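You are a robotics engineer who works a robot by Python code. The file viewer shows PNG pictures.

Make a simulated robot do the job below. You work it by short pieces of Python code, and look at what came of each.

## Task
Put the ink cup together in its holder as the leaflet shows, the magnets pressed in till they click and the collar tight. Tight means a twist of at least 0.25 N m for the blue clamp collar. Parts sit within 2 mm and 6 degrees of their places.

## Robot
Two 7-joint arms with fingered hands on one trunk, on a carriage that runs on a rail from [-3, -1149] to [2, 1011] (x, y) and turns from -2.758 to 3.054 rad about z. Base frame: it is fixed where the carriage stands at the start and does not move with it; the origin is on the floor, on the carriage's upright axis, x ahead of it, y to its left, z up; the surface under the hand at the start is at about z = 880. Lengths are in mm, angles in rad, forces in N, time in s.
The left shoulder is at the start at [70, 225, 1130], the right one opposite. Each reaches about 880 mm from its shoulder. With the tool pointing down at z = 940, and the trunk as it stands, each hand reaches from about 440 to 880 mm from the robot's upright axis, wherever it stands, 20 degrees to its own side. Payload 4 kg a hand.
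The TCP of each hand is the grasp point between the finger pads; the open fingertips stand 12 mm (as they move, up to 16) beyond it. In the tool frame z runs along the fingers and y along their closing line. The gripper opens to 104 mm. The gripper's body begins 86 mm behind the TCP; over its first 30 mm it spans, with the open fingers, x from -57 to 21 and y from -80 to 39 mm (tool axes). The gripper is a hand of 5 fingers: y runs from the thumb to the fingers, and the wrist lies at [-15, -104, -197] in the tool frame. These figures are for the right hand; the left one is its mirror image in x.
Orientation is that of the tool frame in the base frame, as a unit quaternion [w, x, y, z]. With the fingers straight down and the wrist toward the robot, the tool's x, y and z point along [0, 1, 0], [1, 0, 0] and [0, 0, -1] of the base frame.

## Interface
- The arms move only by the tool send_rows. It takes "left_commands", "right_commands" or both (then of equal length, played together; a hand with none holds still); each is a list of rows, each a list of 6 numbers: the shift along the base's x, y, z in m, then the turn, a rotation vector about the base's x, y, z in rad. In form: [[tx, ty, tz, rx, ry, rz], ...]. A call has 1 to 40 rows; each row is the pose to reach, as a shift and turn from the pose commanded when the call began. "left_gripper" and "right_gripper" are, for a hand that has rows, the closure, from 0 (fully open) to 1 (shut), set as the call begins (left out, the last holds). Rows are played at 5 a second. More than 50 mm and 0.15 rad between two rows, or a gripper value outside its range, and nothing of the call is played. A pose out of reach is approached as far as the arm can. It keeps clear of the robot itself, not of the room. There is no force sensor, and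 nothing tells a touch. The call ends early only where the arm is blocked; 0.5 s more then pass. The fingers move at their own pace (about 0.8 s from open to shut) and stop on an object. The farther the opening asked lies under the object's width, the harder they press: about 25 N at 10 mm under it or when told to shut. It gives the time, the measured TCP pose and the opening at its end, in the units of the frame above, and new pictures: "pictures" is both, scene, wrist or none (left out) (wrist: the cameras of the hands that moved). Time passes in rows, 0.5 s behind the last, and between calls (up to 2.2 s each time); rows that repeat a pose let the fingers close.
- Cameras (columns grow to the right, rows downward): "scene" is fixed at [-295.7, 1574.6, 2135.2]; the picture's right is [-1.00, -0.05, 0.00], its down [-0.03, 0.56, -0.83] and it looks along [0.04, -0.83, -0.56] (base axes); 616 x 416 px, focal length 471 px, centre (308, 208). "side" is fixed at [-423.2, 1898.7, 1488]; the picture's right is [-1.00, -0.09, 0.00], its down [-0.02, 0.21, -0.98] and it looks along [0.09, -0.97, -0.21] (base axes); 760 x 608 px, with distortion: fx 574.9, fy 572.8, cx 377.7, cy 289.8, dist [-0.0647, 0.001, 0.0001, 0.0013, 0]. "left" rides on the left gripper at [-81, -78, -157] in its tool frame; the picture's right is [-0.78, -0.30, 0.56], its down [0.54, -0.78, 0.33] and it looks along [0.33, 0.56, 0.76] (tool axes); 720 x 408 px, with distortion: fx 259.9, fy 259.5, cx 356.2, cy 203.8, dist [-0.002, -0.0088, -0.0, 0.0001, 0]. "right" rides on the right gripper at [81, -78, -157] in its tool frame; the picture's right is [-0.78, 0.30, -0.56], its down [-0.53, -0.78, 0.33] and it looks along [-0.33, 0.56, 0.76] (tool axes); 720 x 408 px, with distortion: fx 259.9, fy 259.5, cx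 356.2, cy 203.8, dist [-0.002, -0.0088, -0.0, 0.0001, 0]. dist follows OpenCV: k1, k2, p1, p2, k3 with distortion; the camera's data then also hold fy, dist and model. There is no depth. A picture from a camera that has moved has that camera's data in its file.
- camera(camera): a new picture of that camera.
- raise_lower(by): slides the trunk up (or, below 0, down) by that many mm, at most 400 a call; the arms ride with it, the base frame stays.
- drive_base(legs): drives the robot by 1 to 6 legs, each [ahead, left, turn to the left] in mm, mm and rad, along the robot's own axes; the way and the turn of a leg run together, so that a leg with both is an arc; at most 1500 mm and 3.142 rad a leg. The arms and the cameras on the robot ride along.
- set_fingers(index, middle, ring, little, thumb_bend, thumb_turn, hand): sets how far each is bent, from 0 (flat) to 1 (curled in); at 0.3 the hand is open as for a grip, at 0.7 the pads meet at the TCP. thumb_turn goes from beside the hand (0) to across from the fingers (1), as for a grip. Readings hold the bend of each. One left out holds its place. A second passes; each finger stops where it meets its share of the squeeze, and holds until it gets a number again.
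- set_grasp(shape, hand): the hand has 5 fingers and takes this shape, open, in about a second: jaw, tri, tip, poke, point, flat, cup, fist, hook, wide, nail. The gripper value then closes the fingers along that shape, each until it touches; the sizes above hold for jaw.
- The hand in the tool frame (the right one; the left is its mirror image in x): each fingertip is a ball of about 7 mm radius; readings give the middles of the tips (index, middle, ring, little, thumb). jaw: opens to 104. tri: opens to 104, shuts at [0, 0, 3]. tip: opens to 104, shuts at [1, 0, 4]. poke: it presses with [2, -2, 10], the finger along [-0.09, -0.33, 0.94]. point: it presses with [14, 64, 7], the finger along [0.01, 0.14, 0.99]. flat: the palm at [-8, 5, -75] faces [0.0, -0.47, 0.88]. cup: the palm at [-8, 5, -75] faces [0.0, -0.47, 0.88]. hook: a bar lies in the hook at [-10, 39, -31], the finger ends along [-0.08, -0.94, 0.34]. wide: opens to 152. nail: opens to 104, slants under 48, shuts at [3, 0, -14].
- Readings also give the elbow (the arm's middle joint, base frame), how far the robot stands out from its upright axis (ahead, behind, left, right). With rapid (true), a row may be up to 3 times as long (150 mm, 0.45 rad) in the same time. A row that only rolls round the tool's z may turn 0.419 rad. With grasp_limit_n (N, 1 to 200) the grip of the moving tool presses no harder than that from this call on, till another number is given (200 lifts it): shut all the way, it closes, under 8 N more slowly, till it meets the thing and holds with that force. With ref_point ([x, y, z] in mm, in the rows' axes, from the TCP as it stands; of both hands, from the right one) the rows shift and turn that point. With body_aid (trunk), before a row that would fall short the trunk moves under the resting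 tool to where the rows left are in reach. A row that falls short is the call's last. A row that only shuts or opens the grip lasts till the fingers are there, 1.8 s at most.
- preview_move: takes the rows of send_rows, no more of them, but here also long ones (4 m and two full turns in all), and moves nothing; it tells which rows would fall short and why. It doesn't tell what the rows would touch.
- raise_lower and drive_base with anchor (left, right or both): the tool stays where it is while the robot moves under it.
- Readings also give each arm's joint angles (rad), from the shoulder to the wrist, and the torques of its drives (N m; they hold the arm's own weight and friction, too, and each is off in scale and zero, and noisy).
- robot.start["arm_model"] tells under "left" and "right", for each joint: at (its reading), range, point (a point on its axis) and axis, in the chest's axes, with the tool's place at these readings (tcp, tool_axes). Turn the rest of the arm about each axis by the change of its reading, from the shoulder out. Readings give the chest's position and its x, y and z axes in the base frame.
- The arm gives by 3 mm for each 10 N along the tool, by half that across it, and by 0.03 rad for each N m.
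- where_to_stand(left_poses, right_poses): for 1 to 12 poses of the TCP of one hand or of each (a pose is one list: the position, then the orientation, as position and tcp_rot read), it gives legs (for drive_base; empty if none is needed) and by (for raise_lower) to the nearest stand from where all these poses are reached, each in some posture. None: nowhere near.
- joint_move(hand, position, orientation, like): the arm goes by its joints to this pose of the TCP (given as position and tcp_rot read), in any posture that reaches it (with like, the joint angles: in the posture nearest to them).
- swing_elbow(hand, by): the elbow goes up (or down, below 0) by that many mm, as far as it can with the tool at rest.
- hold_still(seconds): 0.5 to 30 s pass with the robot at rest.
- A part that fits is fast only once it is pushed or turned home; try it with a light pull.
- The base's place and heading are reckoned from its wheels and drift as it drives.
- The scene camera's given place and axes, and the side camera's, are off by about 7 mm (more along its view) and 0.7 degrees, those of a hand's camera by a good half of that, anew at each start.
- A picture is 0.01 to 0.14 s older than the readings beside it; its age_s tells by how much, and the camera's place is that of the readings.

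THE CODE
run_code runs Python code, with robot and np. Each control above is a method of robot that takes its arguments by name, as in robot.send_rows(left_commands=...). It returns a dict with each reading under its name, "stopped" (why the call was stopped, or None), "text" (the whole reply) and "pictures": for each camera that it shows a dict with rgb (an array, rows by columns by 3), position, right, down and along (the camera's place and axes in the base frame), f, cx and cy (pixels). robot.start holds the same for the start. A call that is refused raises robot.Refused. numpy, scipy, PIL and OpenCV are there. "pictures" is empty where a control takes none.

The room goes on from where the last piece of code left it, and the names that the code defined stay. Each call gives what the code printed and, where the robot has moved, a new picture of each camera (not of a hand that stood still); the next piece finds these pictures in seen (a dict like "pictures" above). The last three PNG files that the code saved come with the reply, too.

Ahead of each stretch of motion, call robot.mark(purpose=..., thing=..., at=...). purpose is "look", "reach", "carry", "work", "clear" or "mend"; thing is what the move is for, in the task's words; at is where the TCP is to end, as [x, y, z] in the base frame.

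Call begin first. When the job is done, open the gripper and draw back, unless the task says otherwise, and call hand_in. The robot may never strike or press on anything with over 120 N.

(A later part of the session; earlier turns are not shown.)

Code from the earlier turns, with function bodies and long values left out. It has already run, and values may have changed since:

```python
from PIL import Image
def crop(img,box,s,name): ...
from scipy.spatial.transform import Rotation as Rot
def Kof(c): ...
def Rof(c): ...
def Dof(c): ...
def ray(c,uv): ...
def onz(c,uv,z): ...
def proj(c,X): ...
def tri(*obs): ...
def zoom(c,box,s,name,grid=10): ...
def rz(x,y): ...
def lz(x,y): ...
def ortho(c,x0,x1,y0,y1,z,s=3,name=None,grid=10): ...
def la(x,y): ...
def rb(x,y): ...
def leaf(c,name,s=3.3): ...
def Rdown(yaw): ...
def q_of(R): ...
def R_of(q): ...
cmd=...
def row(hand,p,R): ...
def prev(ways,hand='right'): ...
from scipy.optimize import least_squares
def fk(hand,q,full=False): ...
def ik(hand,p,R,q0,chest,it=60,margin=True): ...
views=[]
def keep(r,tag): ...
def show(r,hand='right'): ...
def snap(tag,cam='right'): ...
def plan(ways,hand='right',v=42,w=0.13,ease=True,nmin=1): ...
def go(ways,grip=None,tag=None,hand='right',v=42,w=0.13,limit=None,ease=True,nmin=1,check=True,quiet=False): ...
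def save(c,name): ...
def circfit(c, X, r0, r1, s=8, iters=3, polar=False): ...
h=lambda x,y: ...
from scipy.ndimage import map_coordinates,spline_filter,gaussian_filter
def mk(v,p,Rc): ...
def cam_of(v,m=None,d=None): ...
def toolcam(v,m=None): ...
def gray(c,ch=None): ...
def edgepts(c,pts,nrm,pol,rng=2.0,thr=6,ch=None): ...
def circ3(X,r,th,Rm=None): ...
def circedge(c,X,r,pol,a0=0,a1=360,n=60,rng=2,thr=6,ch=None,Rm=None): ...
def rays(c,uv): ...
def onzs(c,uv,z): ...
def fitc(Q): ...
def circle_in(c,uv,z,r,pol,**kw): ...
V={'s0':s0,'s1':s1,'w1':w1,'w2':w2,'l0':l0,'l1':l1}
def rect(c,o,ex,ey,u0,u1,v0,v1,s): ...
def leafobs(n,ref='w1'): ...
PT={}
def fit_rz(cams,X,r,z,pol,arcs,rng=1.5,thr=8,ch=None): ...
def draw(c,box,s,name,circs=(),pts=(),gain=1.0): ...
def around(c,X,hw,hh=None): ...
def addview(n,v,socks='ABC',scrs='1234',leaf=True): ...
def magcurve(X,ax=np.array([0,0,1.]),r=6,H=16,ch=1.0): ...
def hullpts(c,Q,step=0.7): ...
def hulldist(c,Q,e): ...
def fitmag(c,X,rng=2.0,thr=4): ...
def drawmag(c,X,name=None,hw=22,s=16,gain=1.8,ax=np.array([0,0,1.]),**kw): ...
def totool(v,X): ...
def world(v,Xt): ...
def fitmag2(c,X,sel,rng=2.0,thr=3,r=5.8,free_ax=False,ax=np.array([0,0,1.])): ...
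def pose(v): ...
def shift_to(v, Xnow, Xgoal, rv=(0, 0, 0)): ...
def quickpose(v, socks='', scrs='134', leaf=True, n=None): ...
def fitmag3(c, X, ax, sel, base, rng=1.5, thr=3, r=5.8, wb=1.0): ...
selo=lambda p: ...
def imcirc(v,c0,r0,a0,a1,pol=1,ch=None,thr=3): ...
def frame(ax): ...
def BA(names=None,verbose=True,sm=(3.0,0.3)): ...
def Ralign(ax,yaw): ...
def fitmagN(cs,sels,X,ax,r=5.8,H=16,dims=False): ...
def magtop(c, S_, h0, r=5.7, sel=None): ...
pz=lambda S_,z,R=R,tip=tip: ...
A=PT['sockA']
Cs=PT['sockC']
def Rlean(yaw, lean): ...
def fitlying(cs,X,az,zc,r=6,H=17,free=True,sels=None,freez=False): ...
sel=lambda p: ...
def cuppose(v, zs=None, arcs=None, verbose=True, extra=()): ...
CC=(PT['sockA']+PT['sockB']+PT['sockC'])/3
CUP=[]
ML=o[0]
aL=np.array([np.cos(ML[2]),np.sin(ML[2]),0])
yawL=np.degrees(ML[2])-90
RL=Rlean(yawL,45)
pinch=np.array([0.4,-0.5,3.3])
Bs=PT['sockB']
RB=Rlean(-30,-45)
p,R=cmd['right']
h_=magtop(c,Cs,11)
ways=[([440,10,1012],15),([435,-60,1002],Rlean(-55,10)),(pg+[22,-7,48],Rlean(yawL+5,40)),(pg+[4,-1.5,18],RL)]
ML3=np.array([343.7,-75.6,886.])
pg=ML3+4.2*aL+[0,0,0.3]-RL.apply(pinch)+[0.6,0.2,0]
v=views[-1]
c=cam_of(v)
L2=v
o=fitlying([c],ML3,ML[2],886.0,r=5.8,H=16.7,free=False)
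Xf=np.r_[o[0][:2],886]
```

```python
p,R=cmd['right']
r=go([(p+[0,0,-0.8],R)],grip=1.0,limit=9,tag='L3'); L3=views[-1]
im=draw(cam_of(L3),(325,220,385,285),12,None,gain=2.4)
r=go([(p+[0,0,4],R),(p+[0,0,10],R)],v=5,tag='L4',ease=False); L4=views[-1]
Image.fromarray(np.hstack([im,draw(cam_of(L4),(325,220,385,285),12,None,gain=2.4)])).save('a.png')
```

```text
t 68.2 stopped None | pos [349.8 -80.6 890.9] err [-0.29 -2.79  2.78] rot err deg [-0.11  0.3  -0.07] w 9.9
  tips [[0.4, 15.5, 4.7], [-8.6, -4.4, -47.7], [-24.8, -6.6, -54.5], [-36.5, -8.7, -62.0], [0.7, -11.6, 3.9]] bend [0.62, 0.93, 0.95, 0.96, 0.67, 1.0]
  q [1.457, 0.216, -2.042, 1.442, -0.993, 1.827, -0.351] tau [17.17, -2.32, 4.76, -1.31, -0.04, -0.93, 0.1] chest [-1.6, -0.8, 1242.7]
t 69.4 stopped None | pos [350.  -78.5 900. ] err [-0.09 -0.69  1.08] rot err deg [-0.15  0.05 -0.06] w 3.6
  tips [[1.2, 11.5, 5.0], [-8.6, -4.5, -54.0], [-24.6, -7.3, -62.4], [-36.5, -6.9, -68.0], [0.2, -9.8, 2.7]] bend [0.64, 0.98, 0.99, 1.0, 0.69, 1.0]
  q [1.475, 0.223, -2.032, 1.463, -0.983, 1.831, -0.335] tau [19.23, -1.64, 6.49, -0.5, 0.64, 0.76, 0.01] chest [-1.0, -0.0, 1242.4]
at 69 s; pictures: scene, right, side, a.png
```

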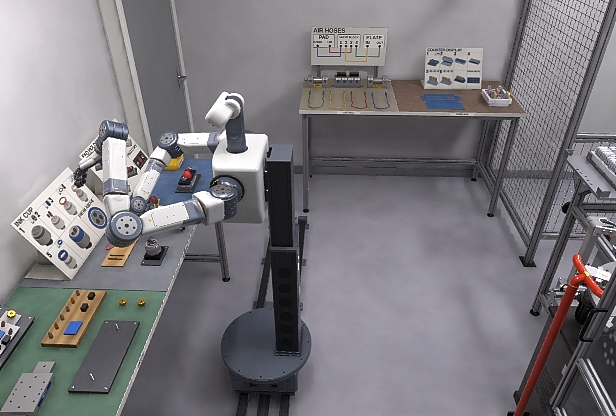

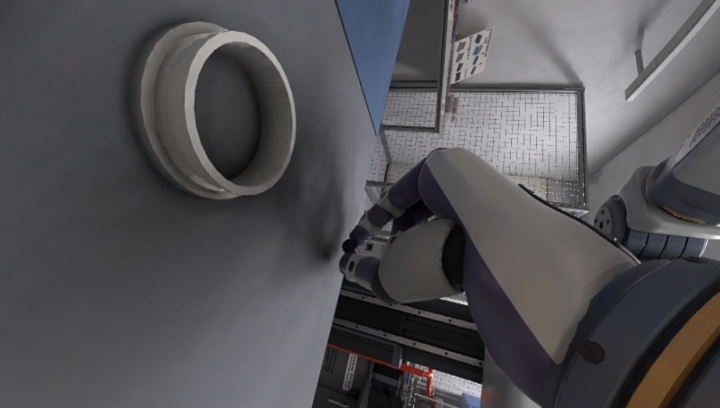

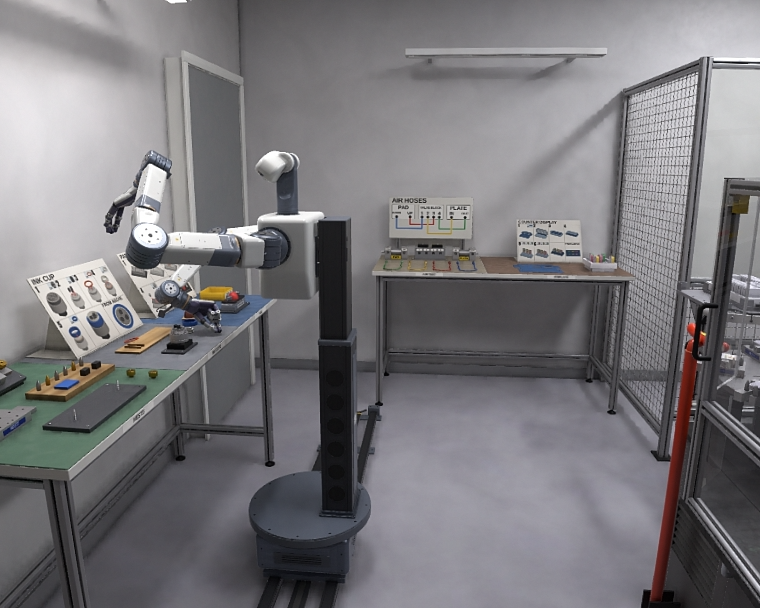

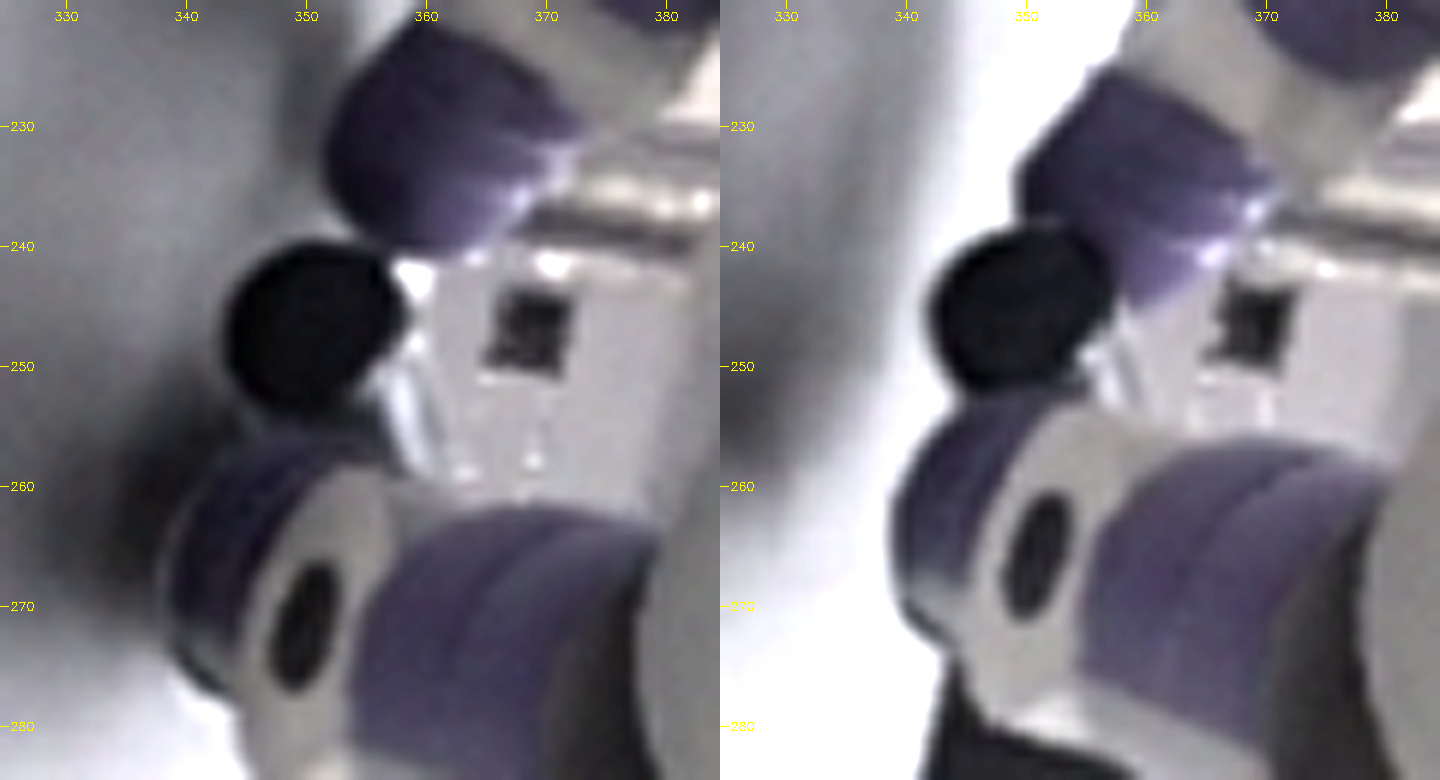

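```python
L5=snap('L5')
aT=RL.inv().apply(aL); print('axis in tool',aT)
def endface(v,X0,aT,r=5.6):
    tc=toolcam(v); Rm=frame(aT); X=np.array(X0,float); view=(X-tc['position']); view/=np.linalg.norm(view); u1=np.cross(view,[0,0,1.]); u1/=np.linalg.norm(u1); u2=np.cross(view,u1)
    for it in range(4):
        p_,n=hullpts(tc,magcurve(X,aT),0.4); k=(p_[:,0]<352.5)&(p_[:,1]<251); e=edgepts(tc,p_[k],n[k],1,2,4)
        o=least_squares(lambda d:hulldist(tc,magcurve(X+d[0]*u1+d[1]*u2,aT),e),[0,0],loss='soft_l1',f_scale=0.2); X=X+o.x[0]*u1+o.x[1]*u2
    return X,proj(tc,X)[0],np.median(np.abs(o.fun)).round(2)
X0=totool(L2,ML3+8.35*aL+[0,0,1.2]); print(X0)
for vv in (L2,L3,L4,L5): print(vv['tag'],endface(vv,X0,aT))
Xe=endface(L5,X0,aT)[0]; mid=(L4['tips'][0]+L4['tips'][4])/2; d=mid-Xe; print('tips mid',mid,'axial',d@aT,'off axis',d-(d@aT)*aT)
Image.fromarray(np.hstack([draw(toolcam(vv),(325,220,385,285),12,None,gain=2.4) for vv in (L4,L5)])).save('a.png')
```

```text
axis in tool [ 0.71 -0.   -0.71]
[ 4.54 -0.15  1.26]
L2 (array([4.44, 0.32, 0.97]), array([350.85, 246.19]), np.float64(0.06))
L3 (array([4.61, 0.46, 0.99]), array([350.71, 245.91]), np.float64(0.06))
L4 (array([5.73, 0.91, 1.31]), array([349.44, 244.71]), np.float64(0.07))
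L5 (array([5.72, 0.91, 1.3 ]), array([349.45, 244.71]), np.float64(0.07))
tips mid [0.7  0.85 3.85] axial -5.35073914389636 off axis [-1.24 -0.06 -1.24]
at 69 s; pictures: a.png
```

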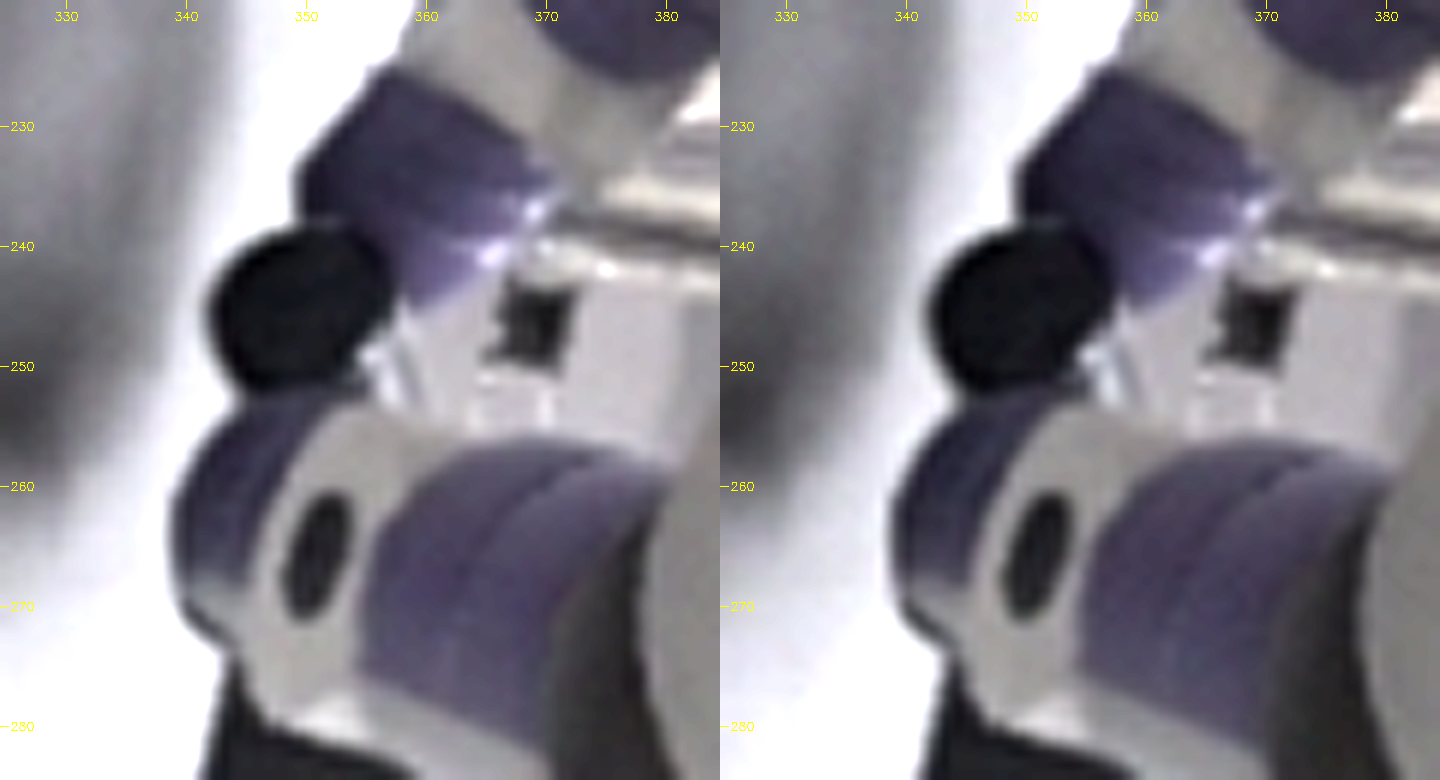

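```python
robot.mark(purpose='carry',thing='second magnet',at=[410,90,968])
r=go([([362,-74,915],Rlean(yawL+4,38)),([385,-45,945],Rlean(-80,12))],tag='L6',v=30,w=0.12); L6=views[-1]; print(endface(L6,Xe,aT))
Image.fromarray(np.hstack([draw(toolcam(vv),(325,220,385,285),12,None,gain=2.0) for vv in (L5,L6)])).save('a.png')
```

```text
t 71.5 stopped None | pos [384.7 -45.7 944.3] err [-0.3 -0.7 -0.7] rot err deg [0.23 0.23 0.01] w 3.7
  tips [[1.2, 11.5, 5.0], [-7.8, -2.1, -55.0], [-25.6, -6.1, -61.9], [-36.1, -5.6, -68.6], [0.2, -9.8, 2.7]] bend [0.64, 0.98, 1.0, 1.0, 0.69, 1.0]
  q [1.742, 0.044, -2.042, 1.796, -1.356, 1.742, -0.148] tau [18.37, -0.03, 6.5, -1.8, 0.3, 0.82, -0.03] chest [0.7, 0.3, 1240.7]
(array([6.1 , 1.12, 1.38]), array([349.07, 244.22]), np.float64(0.07))
at 72 s; pictures: scene, right, side, a.png
```

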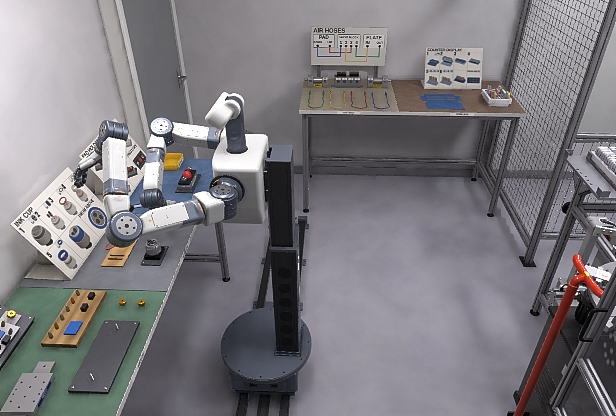

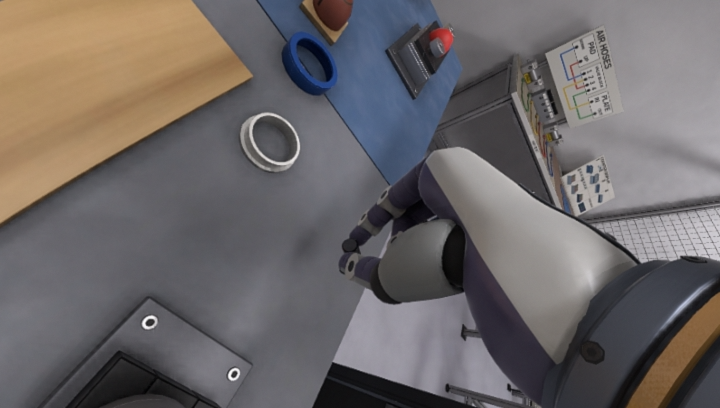

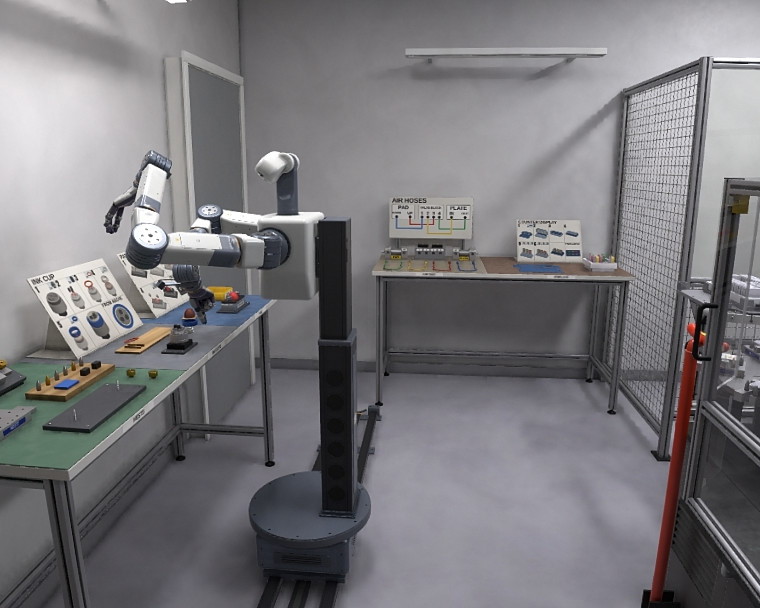

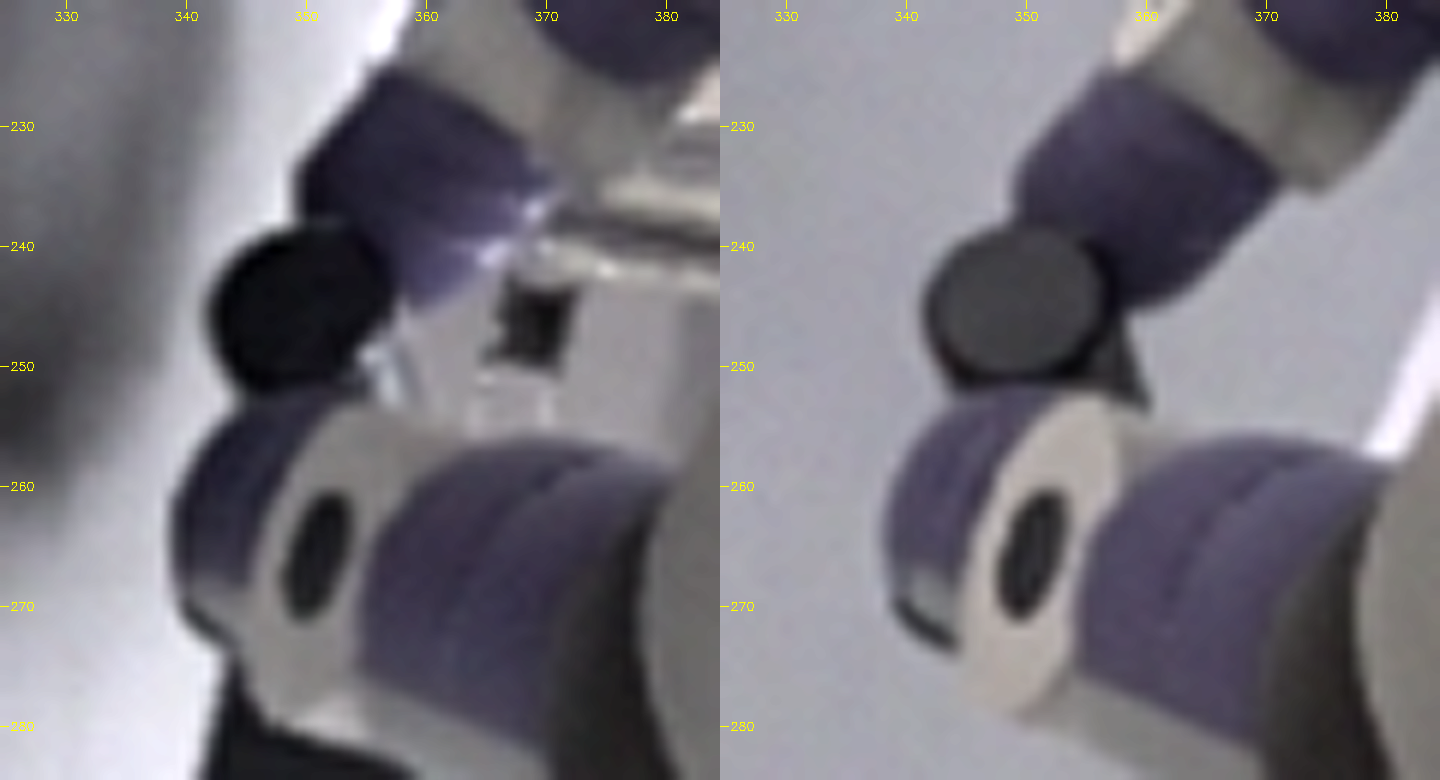

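```python
Xe=np.array([5.95,1.05,1.35]); Ft=Xe-16.7*aT
pb=Bs+[0,0,5]-RB.apply(Ft); print(pb)
r=go([([395,0,985],Rlean(-55,-18)),(pb+[-3,-14,20],Rlean(-33,-42)),(pb+[0,0,8],RB),(pb,RB)],tag='L7',v=30,w=0.12); v=L7=views[-1]
c=quickpose(v,'','1234',leaf=False); print(endface(v,Xe,aT))
ax=pose(v)[1].apply(aT); print('foot-B',world(v,Ft)-Bs,ax)
box=around(c,Bs,50)
im=draw(c,box,11,None,gain=1.7,circs=[(PT['sock'+k],6.4,(255,0,0)) for k in 'ABC']+[(CC+[0,0,dz],r_) for dz,r_,_,_ in CUP]+[(world(v,Ft),5.8,(0,255,255)),(world(v,Xe),4.8,(0,255,255))]); Image.fromarray(im).save('a.png')
lv=snap('l3','left'); cl=cam_of(lv); draw(cl,around(cl,Bs,45),12,'b.png',circs=[(PT['sock'+k],6.4,(255,0,0)) for k in 'ABC']);
```

```text
[406.18  86.53 975.34]
t 74.6 stopped None | pos [406.1  83.8 975.9] err [-0.08 -2.73  0.56] rot err deg [-0.07 -0.05  0.15] w 4.4
  tips [[1.2, 11.5, 5.0], [-7.8, -3.4, -56.7], [-25.3, -5.7, -64.1], [-37.2, -5.9, -69.0], [0.9, -9.0, 3.6]] bend [0.64, 1.0, 1.0, 1.0, 0.69, 1.0]
  q [1.731, -0.026, -2.189, 2.26, -2.665, 1.606, 0.213] tau [15.84, -0.48, 5.68, 0.6, -0.56, 0.68, -0.02] chest [0.8, -0.1, 1241.2]
pose L7 [407.12  84.98 975.97] d [ 1.02  1.18  0.07  0.05 -0.14  0.03] ['scr1', 'scr3', 'scr4'] 3 rms 0.98
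(array([7.18, 1.76, 1.58]), array([348.01, 242.79]), np.float64(0.35))
foot-B [ 0.97 -1.54  5.65] [-0.  0.  1.]
at 75 s; pictures: scene, right, side, a.png, b.png
```

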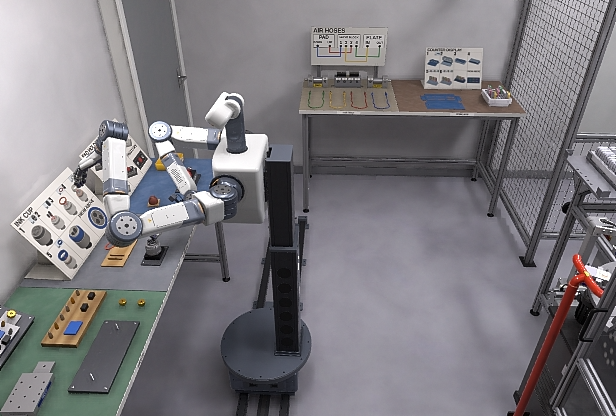

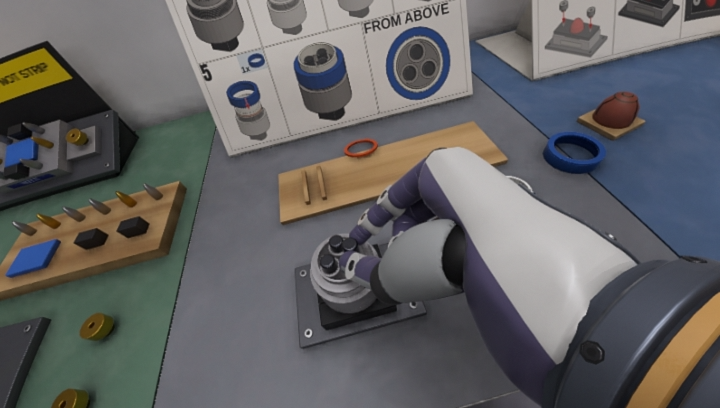

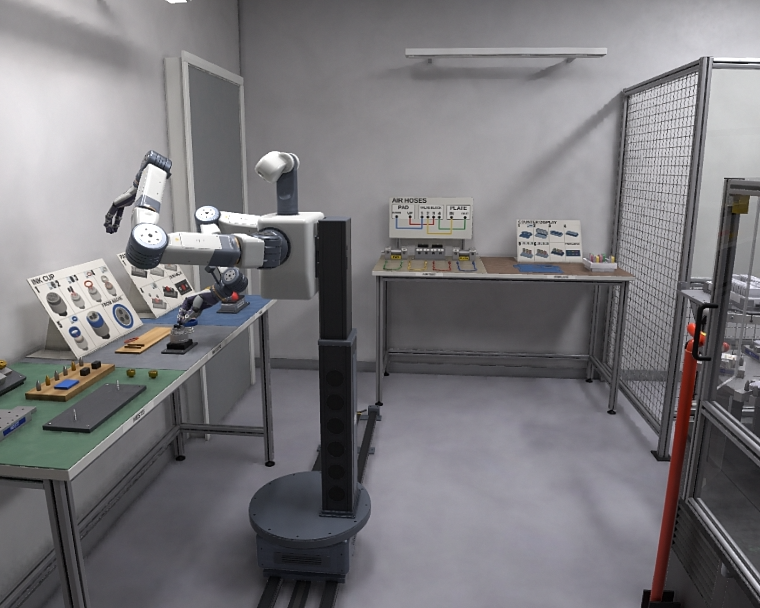

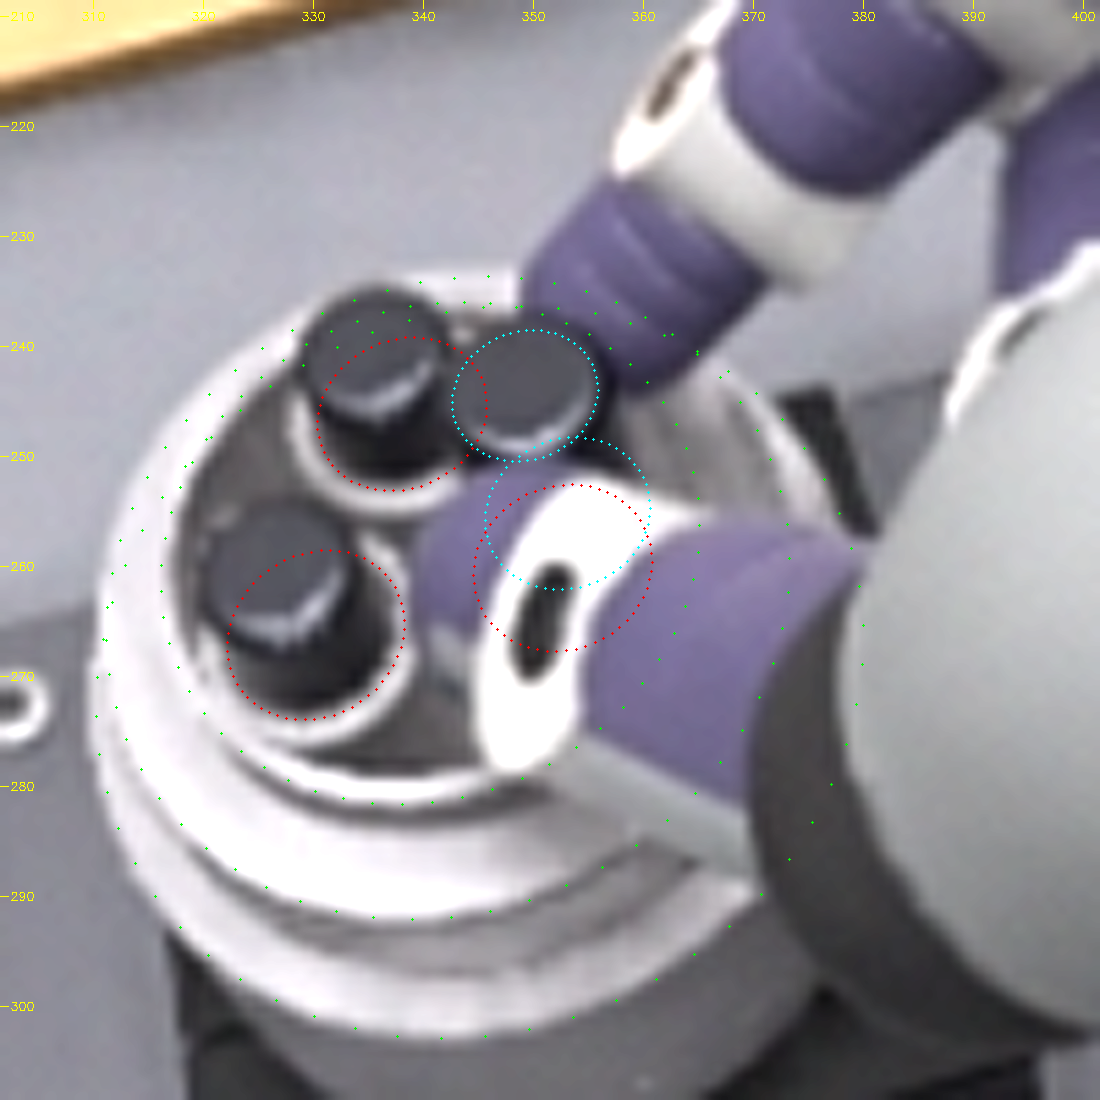

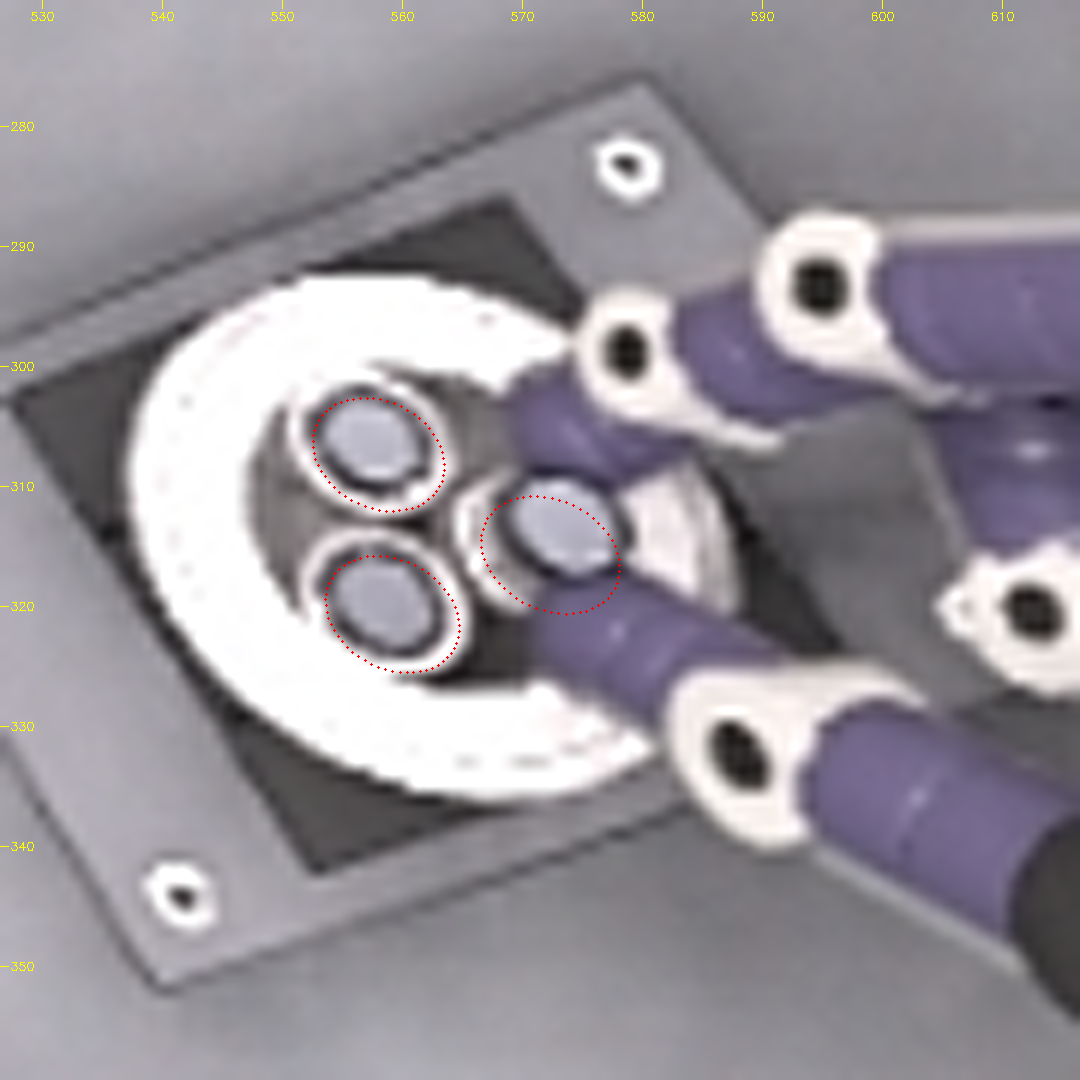

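```python
def toppts(c,X,r=4.9,pol=-1,a0=0,a1=360,thr=10):
    X=np.array(X,float)
    for it in range(4):
        e=circedge(c,X,r,pol,a0,a1,rng=1.3,thr=thr); x,res=fitc(onzs(c,e,X[2])); X=np.r_[x[:2],X[2]]; r=x[2]
    return X,round(r,2),res.round(2)
cl=quickpose(lv,'','1234',leaf=False)
TA=toppts(cl,A+[0,0,9]); TC=toppts(cl,Cs+[0,0,11]); TB=toppts(cl,onz(cl,(573.5,313.3),979.3))
print('left A',TA[0]-A,TA[1:],'C',TC[0]-Cs,TC[1:],'B',TB[0]-Bs,TB[1:])
c=cuppose(L7)
print('foot-B',world(L7,Ft)-Bs,'top-B',world(L7,Xe)-Bs, 'A',magtop(c,A,9),'C',magtop(c,Cs,11))
def mtop(c,X,sel_):
    return fitmag2(c,X,sel_,rng=1.2,thr=4)[0]
ims=[]
for nm,X in(('A',A+[0,0,9]),('C',Cs+[0,0,11]),('B',world(L7,Xe))):
    ims.append(draw(c,around(c,X,13),20,None,gain=2.2,circs=[(X,4.8,(0,255,255))]))
Image.fromarray(np.hstack(ims)).save('a.png')
```

```text
pose l3 [ 499.88  202.76 1297.65] d [-0.82 -0.04  0.15  0.02  0.04 -0.06] ['scr2'] 1 rms 0.69
left A [0.25 0.35 9.  ] (np.float64(4.26), np.float64(0.09)) C [ 0.5   0.39 11.  ] (np.float64(4.35), np.float64(0.17)) B [ 1.45 -1.49 22.41] (np.float64(4.55), np.float64(0.14))
cuppose L7 [407.    84.62 975.62] d [ 0.9   0.82 -0.28  0.29 -0.27  0.1 ] n [24, 28, 26, 40, 24, 40] med 0.31
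foot-B [ 0.87 -1.84  5.32] top-B [ 0.78 -1.9  22.02] A (np.float64(9.54), np.float64(0.06), 35) C (np.float64(11.04), np.float64(0.27), 25)
at 75 s; pictures: a.png
```

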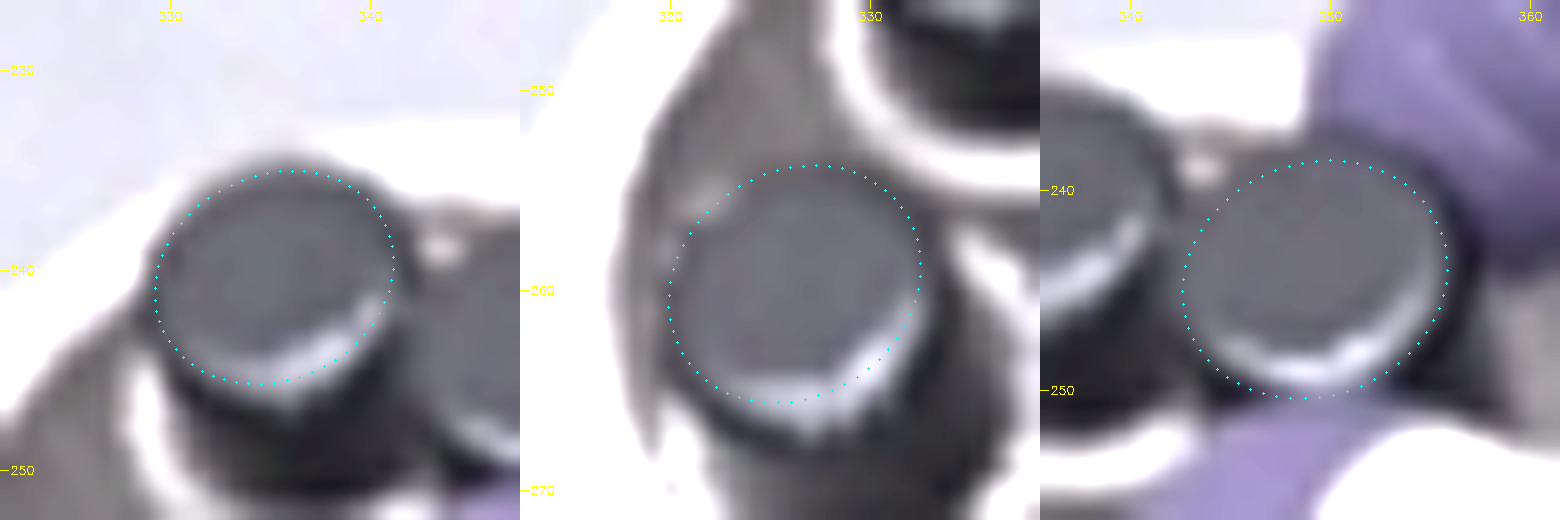

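```python
tc=toolcam(L6); x=np.r_[Xe,0,0]
def axof(x): return Rot.from_rotvec([0,x[3],0]).apply(Rot.from_rotvec(np.cross(aT,[0,1,0])*x[4]).apply(aT))
view=(Xe-tc['position']); view/=np.linalg.norm(view)
for it in range(4):
    p_,n=hullpts(tc,magcurve(x[:3],axof(x)),0.4); k=((p_[:,0]<348)&(p_[:,1]<250.5))|((p_[:,0]>357)&(p_[:,1]>246.5)&(p_[:,1]<252.5)); e=edgepts(tc,p_[k],n[k],1,1.5,4)
    x=least_squares(lambda x:np.r_[hulldist(tc,magcurve(x[:3],axof(x)),e),(x[:3]-Xe)@view*3,x[3]*3,x[4]*10],x,loss='soft_l1',f_scale=0.2).x
print(x[:3],np.degrees(x[3:]),'axis in base',RB.apply(axof(x)))
foot=Bs+[1.07,-1.86,22.5-16.7]
p,R=shift_to(L7,foot,Bs+[0,0,-0.3]); p=p+[0,-0.4,0]
r=go([(p+[0,0,3.5],R),(p,R)],v=3.5,tag='L8',ease=False); v=L8=views[-1]; c=cuppose(v)
def lefttop(z):
    lv=snap('l','left'); cl=cam_of(lv,None,V['l3']['d']+np.r_[V['l3']['tcp']-lv['tcp'],np.degrees((V['l3']['rot']*lv['rot'].inv()).as_rotvec())])
    TA=toppts(cl,A+[0,0,9])[0]-A; TC=toppts(cl,Cs+[0,0,11])[0]-Cs; TB=toppts(cl,Bs+[0.4,0.3,z]); print('left: A',TA,'C',TC,'B rel',TB[0]-Bs-np.r_[(TA+TC)[:2]/2,0],TB[1:]); return cl
Xe2=totool(L7,Bs+[1.07,-1.86,22.5]); Ft2=Xe2-16.7*aT
print('top-B',world(v,Xe2)-Bs,'foot-B',world(v,Ft2)-Bs); cl=lefttop((world(v,Xe2)-Bs)[2])
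Image.fromarray(np.hstack([draw(c,around(c,Bs+[0,0,8],32),12,None,gain=1.8,circs=[(world(v,Xe2),4.8,(0,255,255))]),draw(cl,around(cl,CC,24),16,None)])).save('a.png')
```

```text
[6.1  1.09 1.4 ] [-0.28  0.4 ] axis in base [0.01 0.   1.  ]
t 75.3 stopped None | pos [406.6  85.6 969.2] err [ 1.49 -2.39 -0.04] rot err deg [-0.   -0.08 -0.01] w 4.3
  tips [[1.2, 11.5, 5.0], [-8.1, -3.7, -56.2], [-24.8, -4.7, -62.9], [-36.7, -5.9, -68.2], [0.9, -9.0, 3.6]] bend [0.64, 0.99, 1.0, 1.0, 0.69, 1.0]
  q [1.674, -0.002, -2.164, 2.248, -2.697, 1.635, 0.162] tau [16.29, -1.39, 6.2, 0.48, -0.7, 0.74, -0.05] chest [0.4, -1.3, 1238.4]
cuppose L8 [406.29  86.66 968.96] d [-0.31  1.06 -0.24  0.27 -0.07  0.06] n [24, 28, 40, 40] med 0.47
top-B [ 0.38  0.16 15.83] foot-B [ 0.42  0.24 -0.87]
left: A [ 0.51 -0.01  9.  ] C [ 0.93 -0.05 11.  ] B rel [ 0.1   0.19 15.83] (np.float64(4.5), np.float64(0.14))
at 75 s; pictures: scene, right, side, a.png
```

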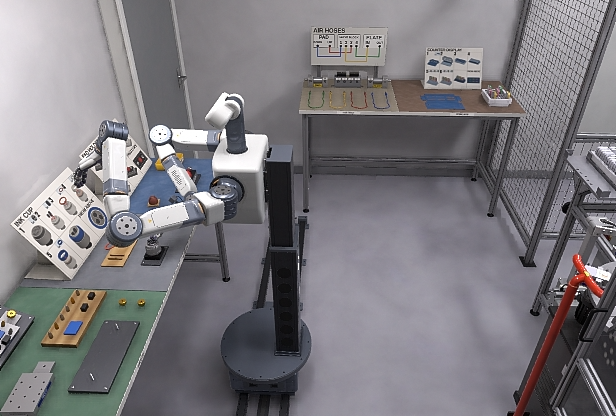

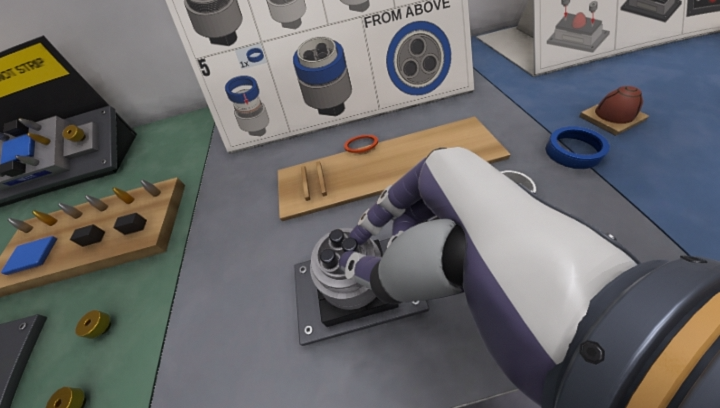

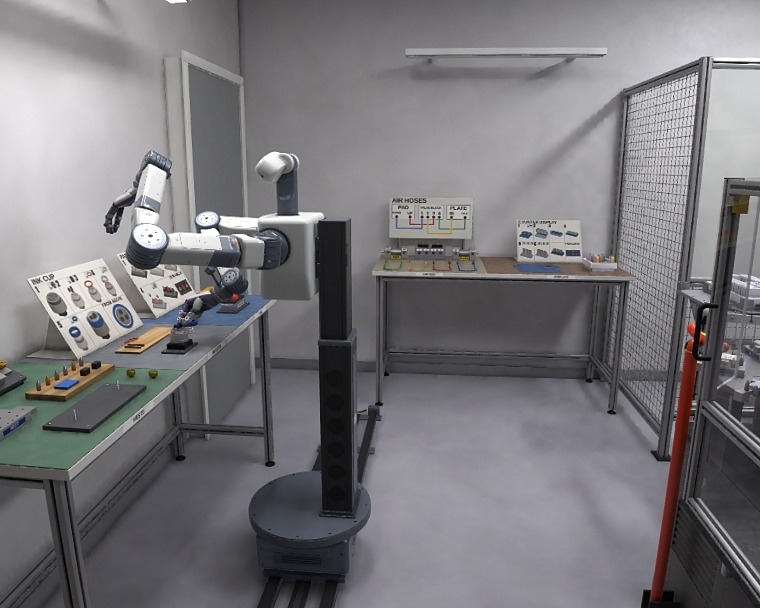

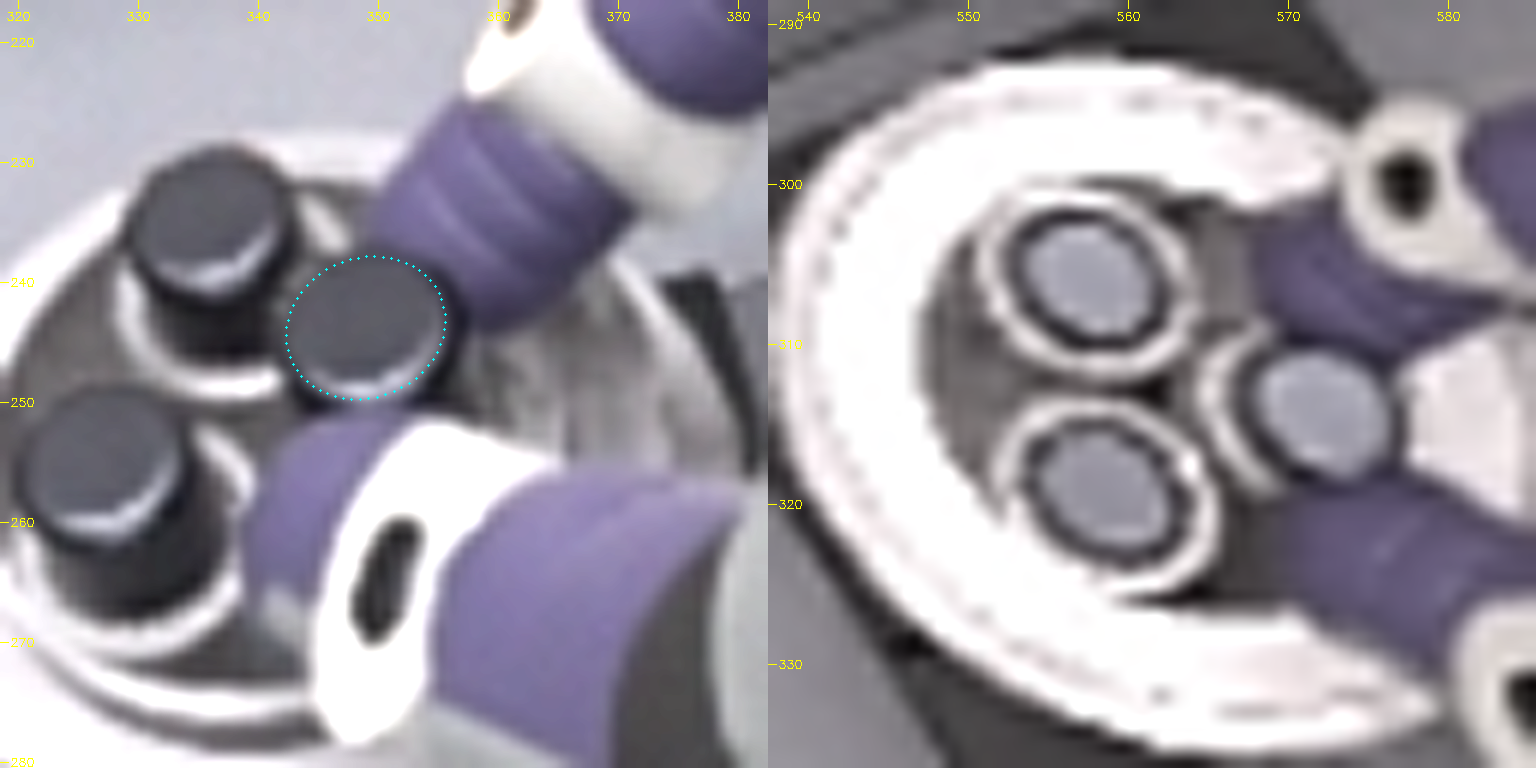

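```python
robot.mark(purpose='work',thing='second magnet',at=[406,87,966])
p,R=cmd['right']
r=go([(p+[-0.1,-0.1,-3.0],R)],v=1.6,tag='L9',ease=False); v=L9=views[-1]; c=cuppose(v)
print('top-B',world(v,Xe2)-Bs,'foot-B',world(v,Ft2)-Bs); cl=lefttop((world(v,Xe2)-Bs)[2])
Image.fromarray(np.hstack([draw(c,around(c,Bs+[0,0,8],32),12,None,gain=1.8,circs=[(world(v,Xe2),4.8,(0,255,255))]),draw(cl,around(cl,CC,24),16,None)])).save('a.png')
```

```text
t 76.2 stopped None | pos [404.8  86.5 966.8] err [-0.21 -1.39  0.56] rot err deg [-0.02 -0.14  0.13] w 3.6
  tips [[0.0, 12.8, 5.2], [-8.1, -3.7, -56.2], [-24.8, -4.7, -62.9], [-36.7, -5.9, -68.2], [0.9, -9.0, 3.6]] bend [0.64, 0.99, 1.0, 1.0, 0.69, 1.0]
  q [1.669, -0.003, -2.171, 2.246, -2.705, 1.637, 0.168] tau [14.04, -1.26, 4.85, 0.85, -0.38, 0.04, -0.09] chest [-0.1, -1.4, 1238.6]
cuppose L9 [405.71  85.9  966.68] d [ 0.91 -0.6  -0.12  0.72 -0.08 -0.04] n [24, 28, 40, 40] med 0.39
top-B [-0.2  -0.62 13.59] foot-B [-0.14 -0.42 -3.11]
left: A [0.83 0.57 9.  ] C [ 1.16  0.58 11.  ] B rel [ 0.04 -1.01 13.59] (np.float64(4.47), np.float64(0.09))
at 76 s; pictures: scene, side, a.png
```

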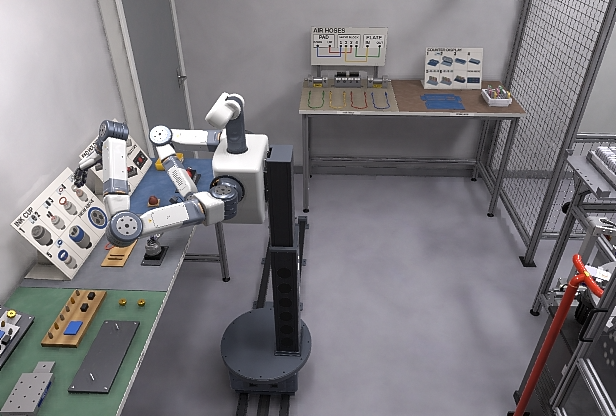

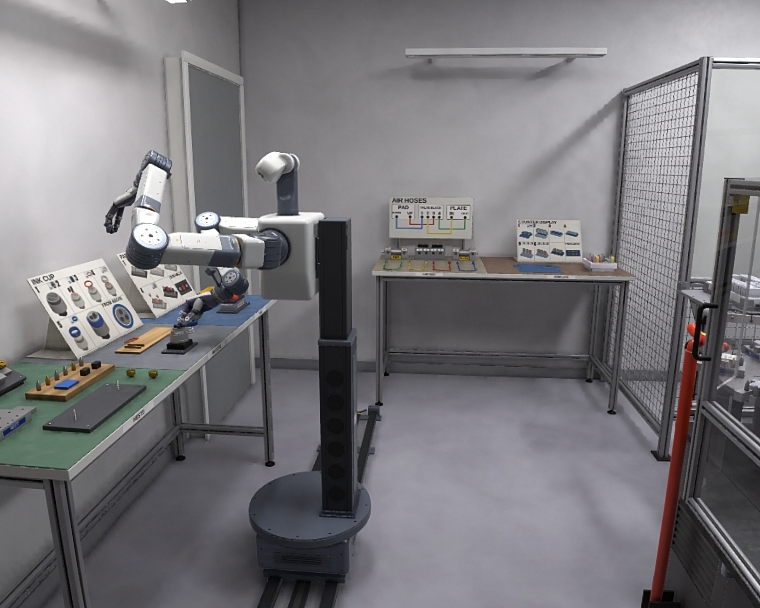

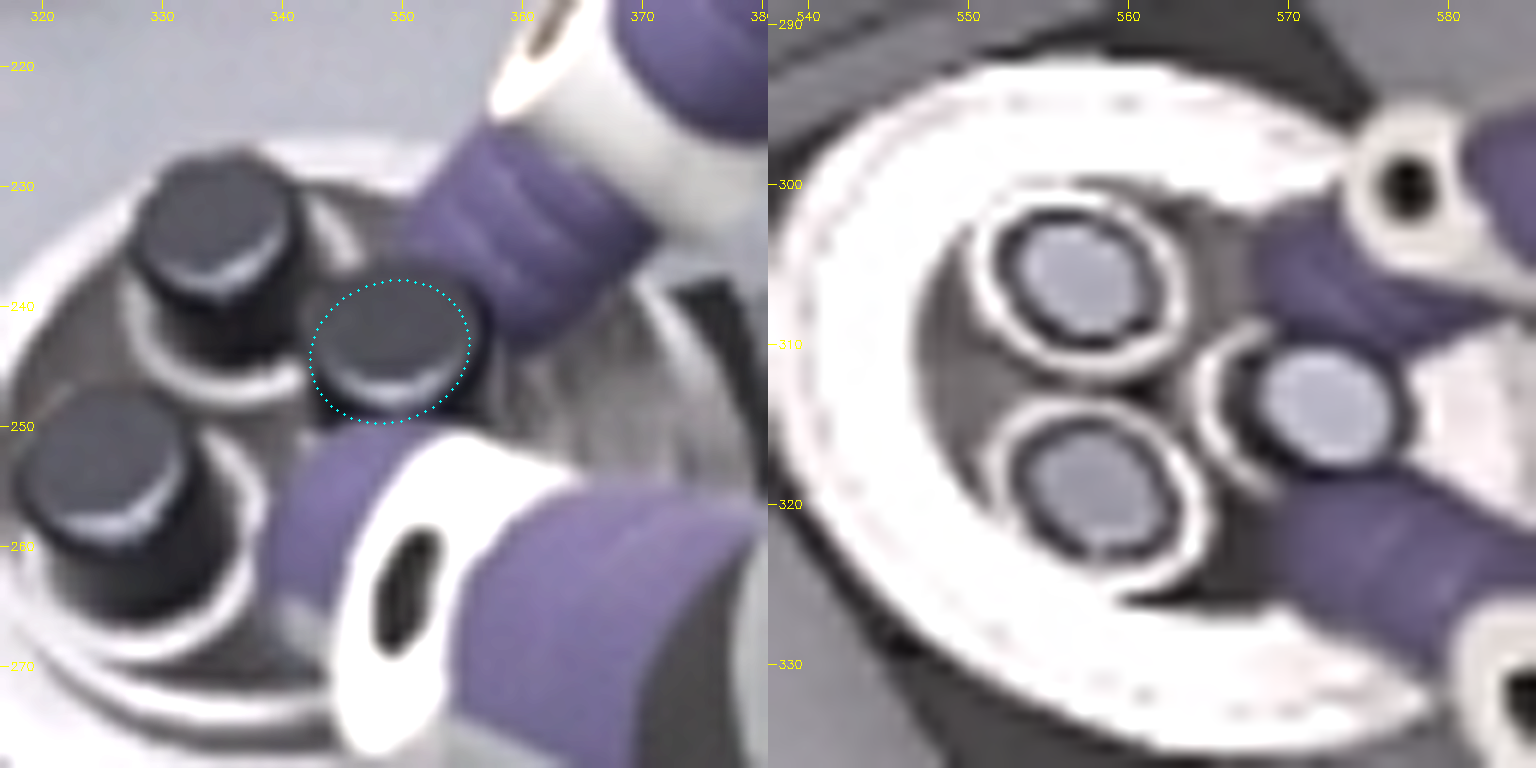

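```python
def track(v0,v1,uv,hw=5,d0=(0,0)):
    g0,g1=gray(v0),gray(v1); yy,xx=np.mgrid[-hw:hw+.1:0.5,-hw:hw+.1:0.5]; m=np.hypot(xx,yy)<=hw; xx=xx[m];yy=yy[m]
    a=map_coordinates(g0,[uv[1]+yy,uv[0]+xx],order=3); a=(a-a.mean())/a.std()
    def f(d):
        b=map_coordinates(g1,[uv[1]+d[1]+yy,uv[0]+d[0]+xx],order=3); return (b-b.mean())/b.std()-a
    best=min([(np.sum(f(np.array(d0)+[i,j])**2),i,j) for i in range(-2,3) for j in range(-2,3)])
    o=least_squares(f,np.array(d0)+best[1:],diff_step=1e-2,x_scale=1); return np.array(uv)+o.x,round(1-o.cost/len(a),2)
def ridge(c,X,a0,a1,r=4.6):
    # middle of a top face from the glint on its near bevel
    g=gray(c); X=np.array(X,float); cp=c['position']; az=np.degrees(np.arctan2(cp[1]-X[1],cp[0]-X[0]))
    th=np.radians(az+np.linspace(a0,a1,24)); rr=np.arange(2.5,7.5,0.05); out=[]
    for t in th:
        Q=X+np.c_[rr*np.cos(t),rr*np.sin(t),0*rr]; uv=proj(c,Q); I=map_coordinates(g,[uv[:,1],uv[:,0]],order=3); G=I[8:]-I[:-8]; k=G.argmin(); out.append(Q[k+4])
    out=np.array(out); o=least_squares(lambda x:np.linalg.norm(out[:,:2]-x,axis=1)-r,X[:2],loss='soft_l1',f_scale=0.15); return np.r_[o.x,X[2]],np.median(np.abs(o.fun)).round(2)
for v,hB,lB in((L7,22.5,(1.07,-1.86)),(L8,15.8,(0.1,0.19)),(L9,13.6,(0.04,-1.0))):
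    c=cam_of(v); a=ridge(c,A+[0,0,9],-50,75,5.4); cc=ridge(c,Cs+[0,0,11],-50,75,5.4); b=ridge(c,Bs+[lB[0],lB[1],hB],-50,75,5.4)
    da=a[0]-A; dc=cc[0]-Cs; db=b[0]-Bs-np.r_[da[:2],0]; o_,d_=ray(c,proj(c,b[0])[0])
    t=((np.array(lB)-db[:2])@d_[:2])/(d_[:2]@d_[:2]); print(v['tag'],'A',da,'C',dc,'B',db,b[1],'-> top',db+t*d_,'ray',d_)
```

```text
L7 A [0.15 0.16 9.  ] C [-0.14 -0.08 11.  ] B [ 1.57 -2.03 22.5 ] 0.11 -> top [ 1.09 -2.08 23.28] ray [ 0.52  0.06 -0.85]
L8 A [0.11 0.06 9.  ] C [-0.16 -0.05 11.  ] B [ 0.9   0.11 15.8 ] 0.09 -> top [ 0.12  0.03 17.08] ray [ 0.52  0.06 -0.85]
L9 A [-0.04 -0.09  9.  ] C [-0.38 -0.01 11.  ] B [ 1.58 -1.17 13.6 ] 0.05 -> top [ 0.08 -1.35 16.03] ray [ 0.52  0.06 -0.85]
at 76 s; pictures: none, as the robot has not moved
```

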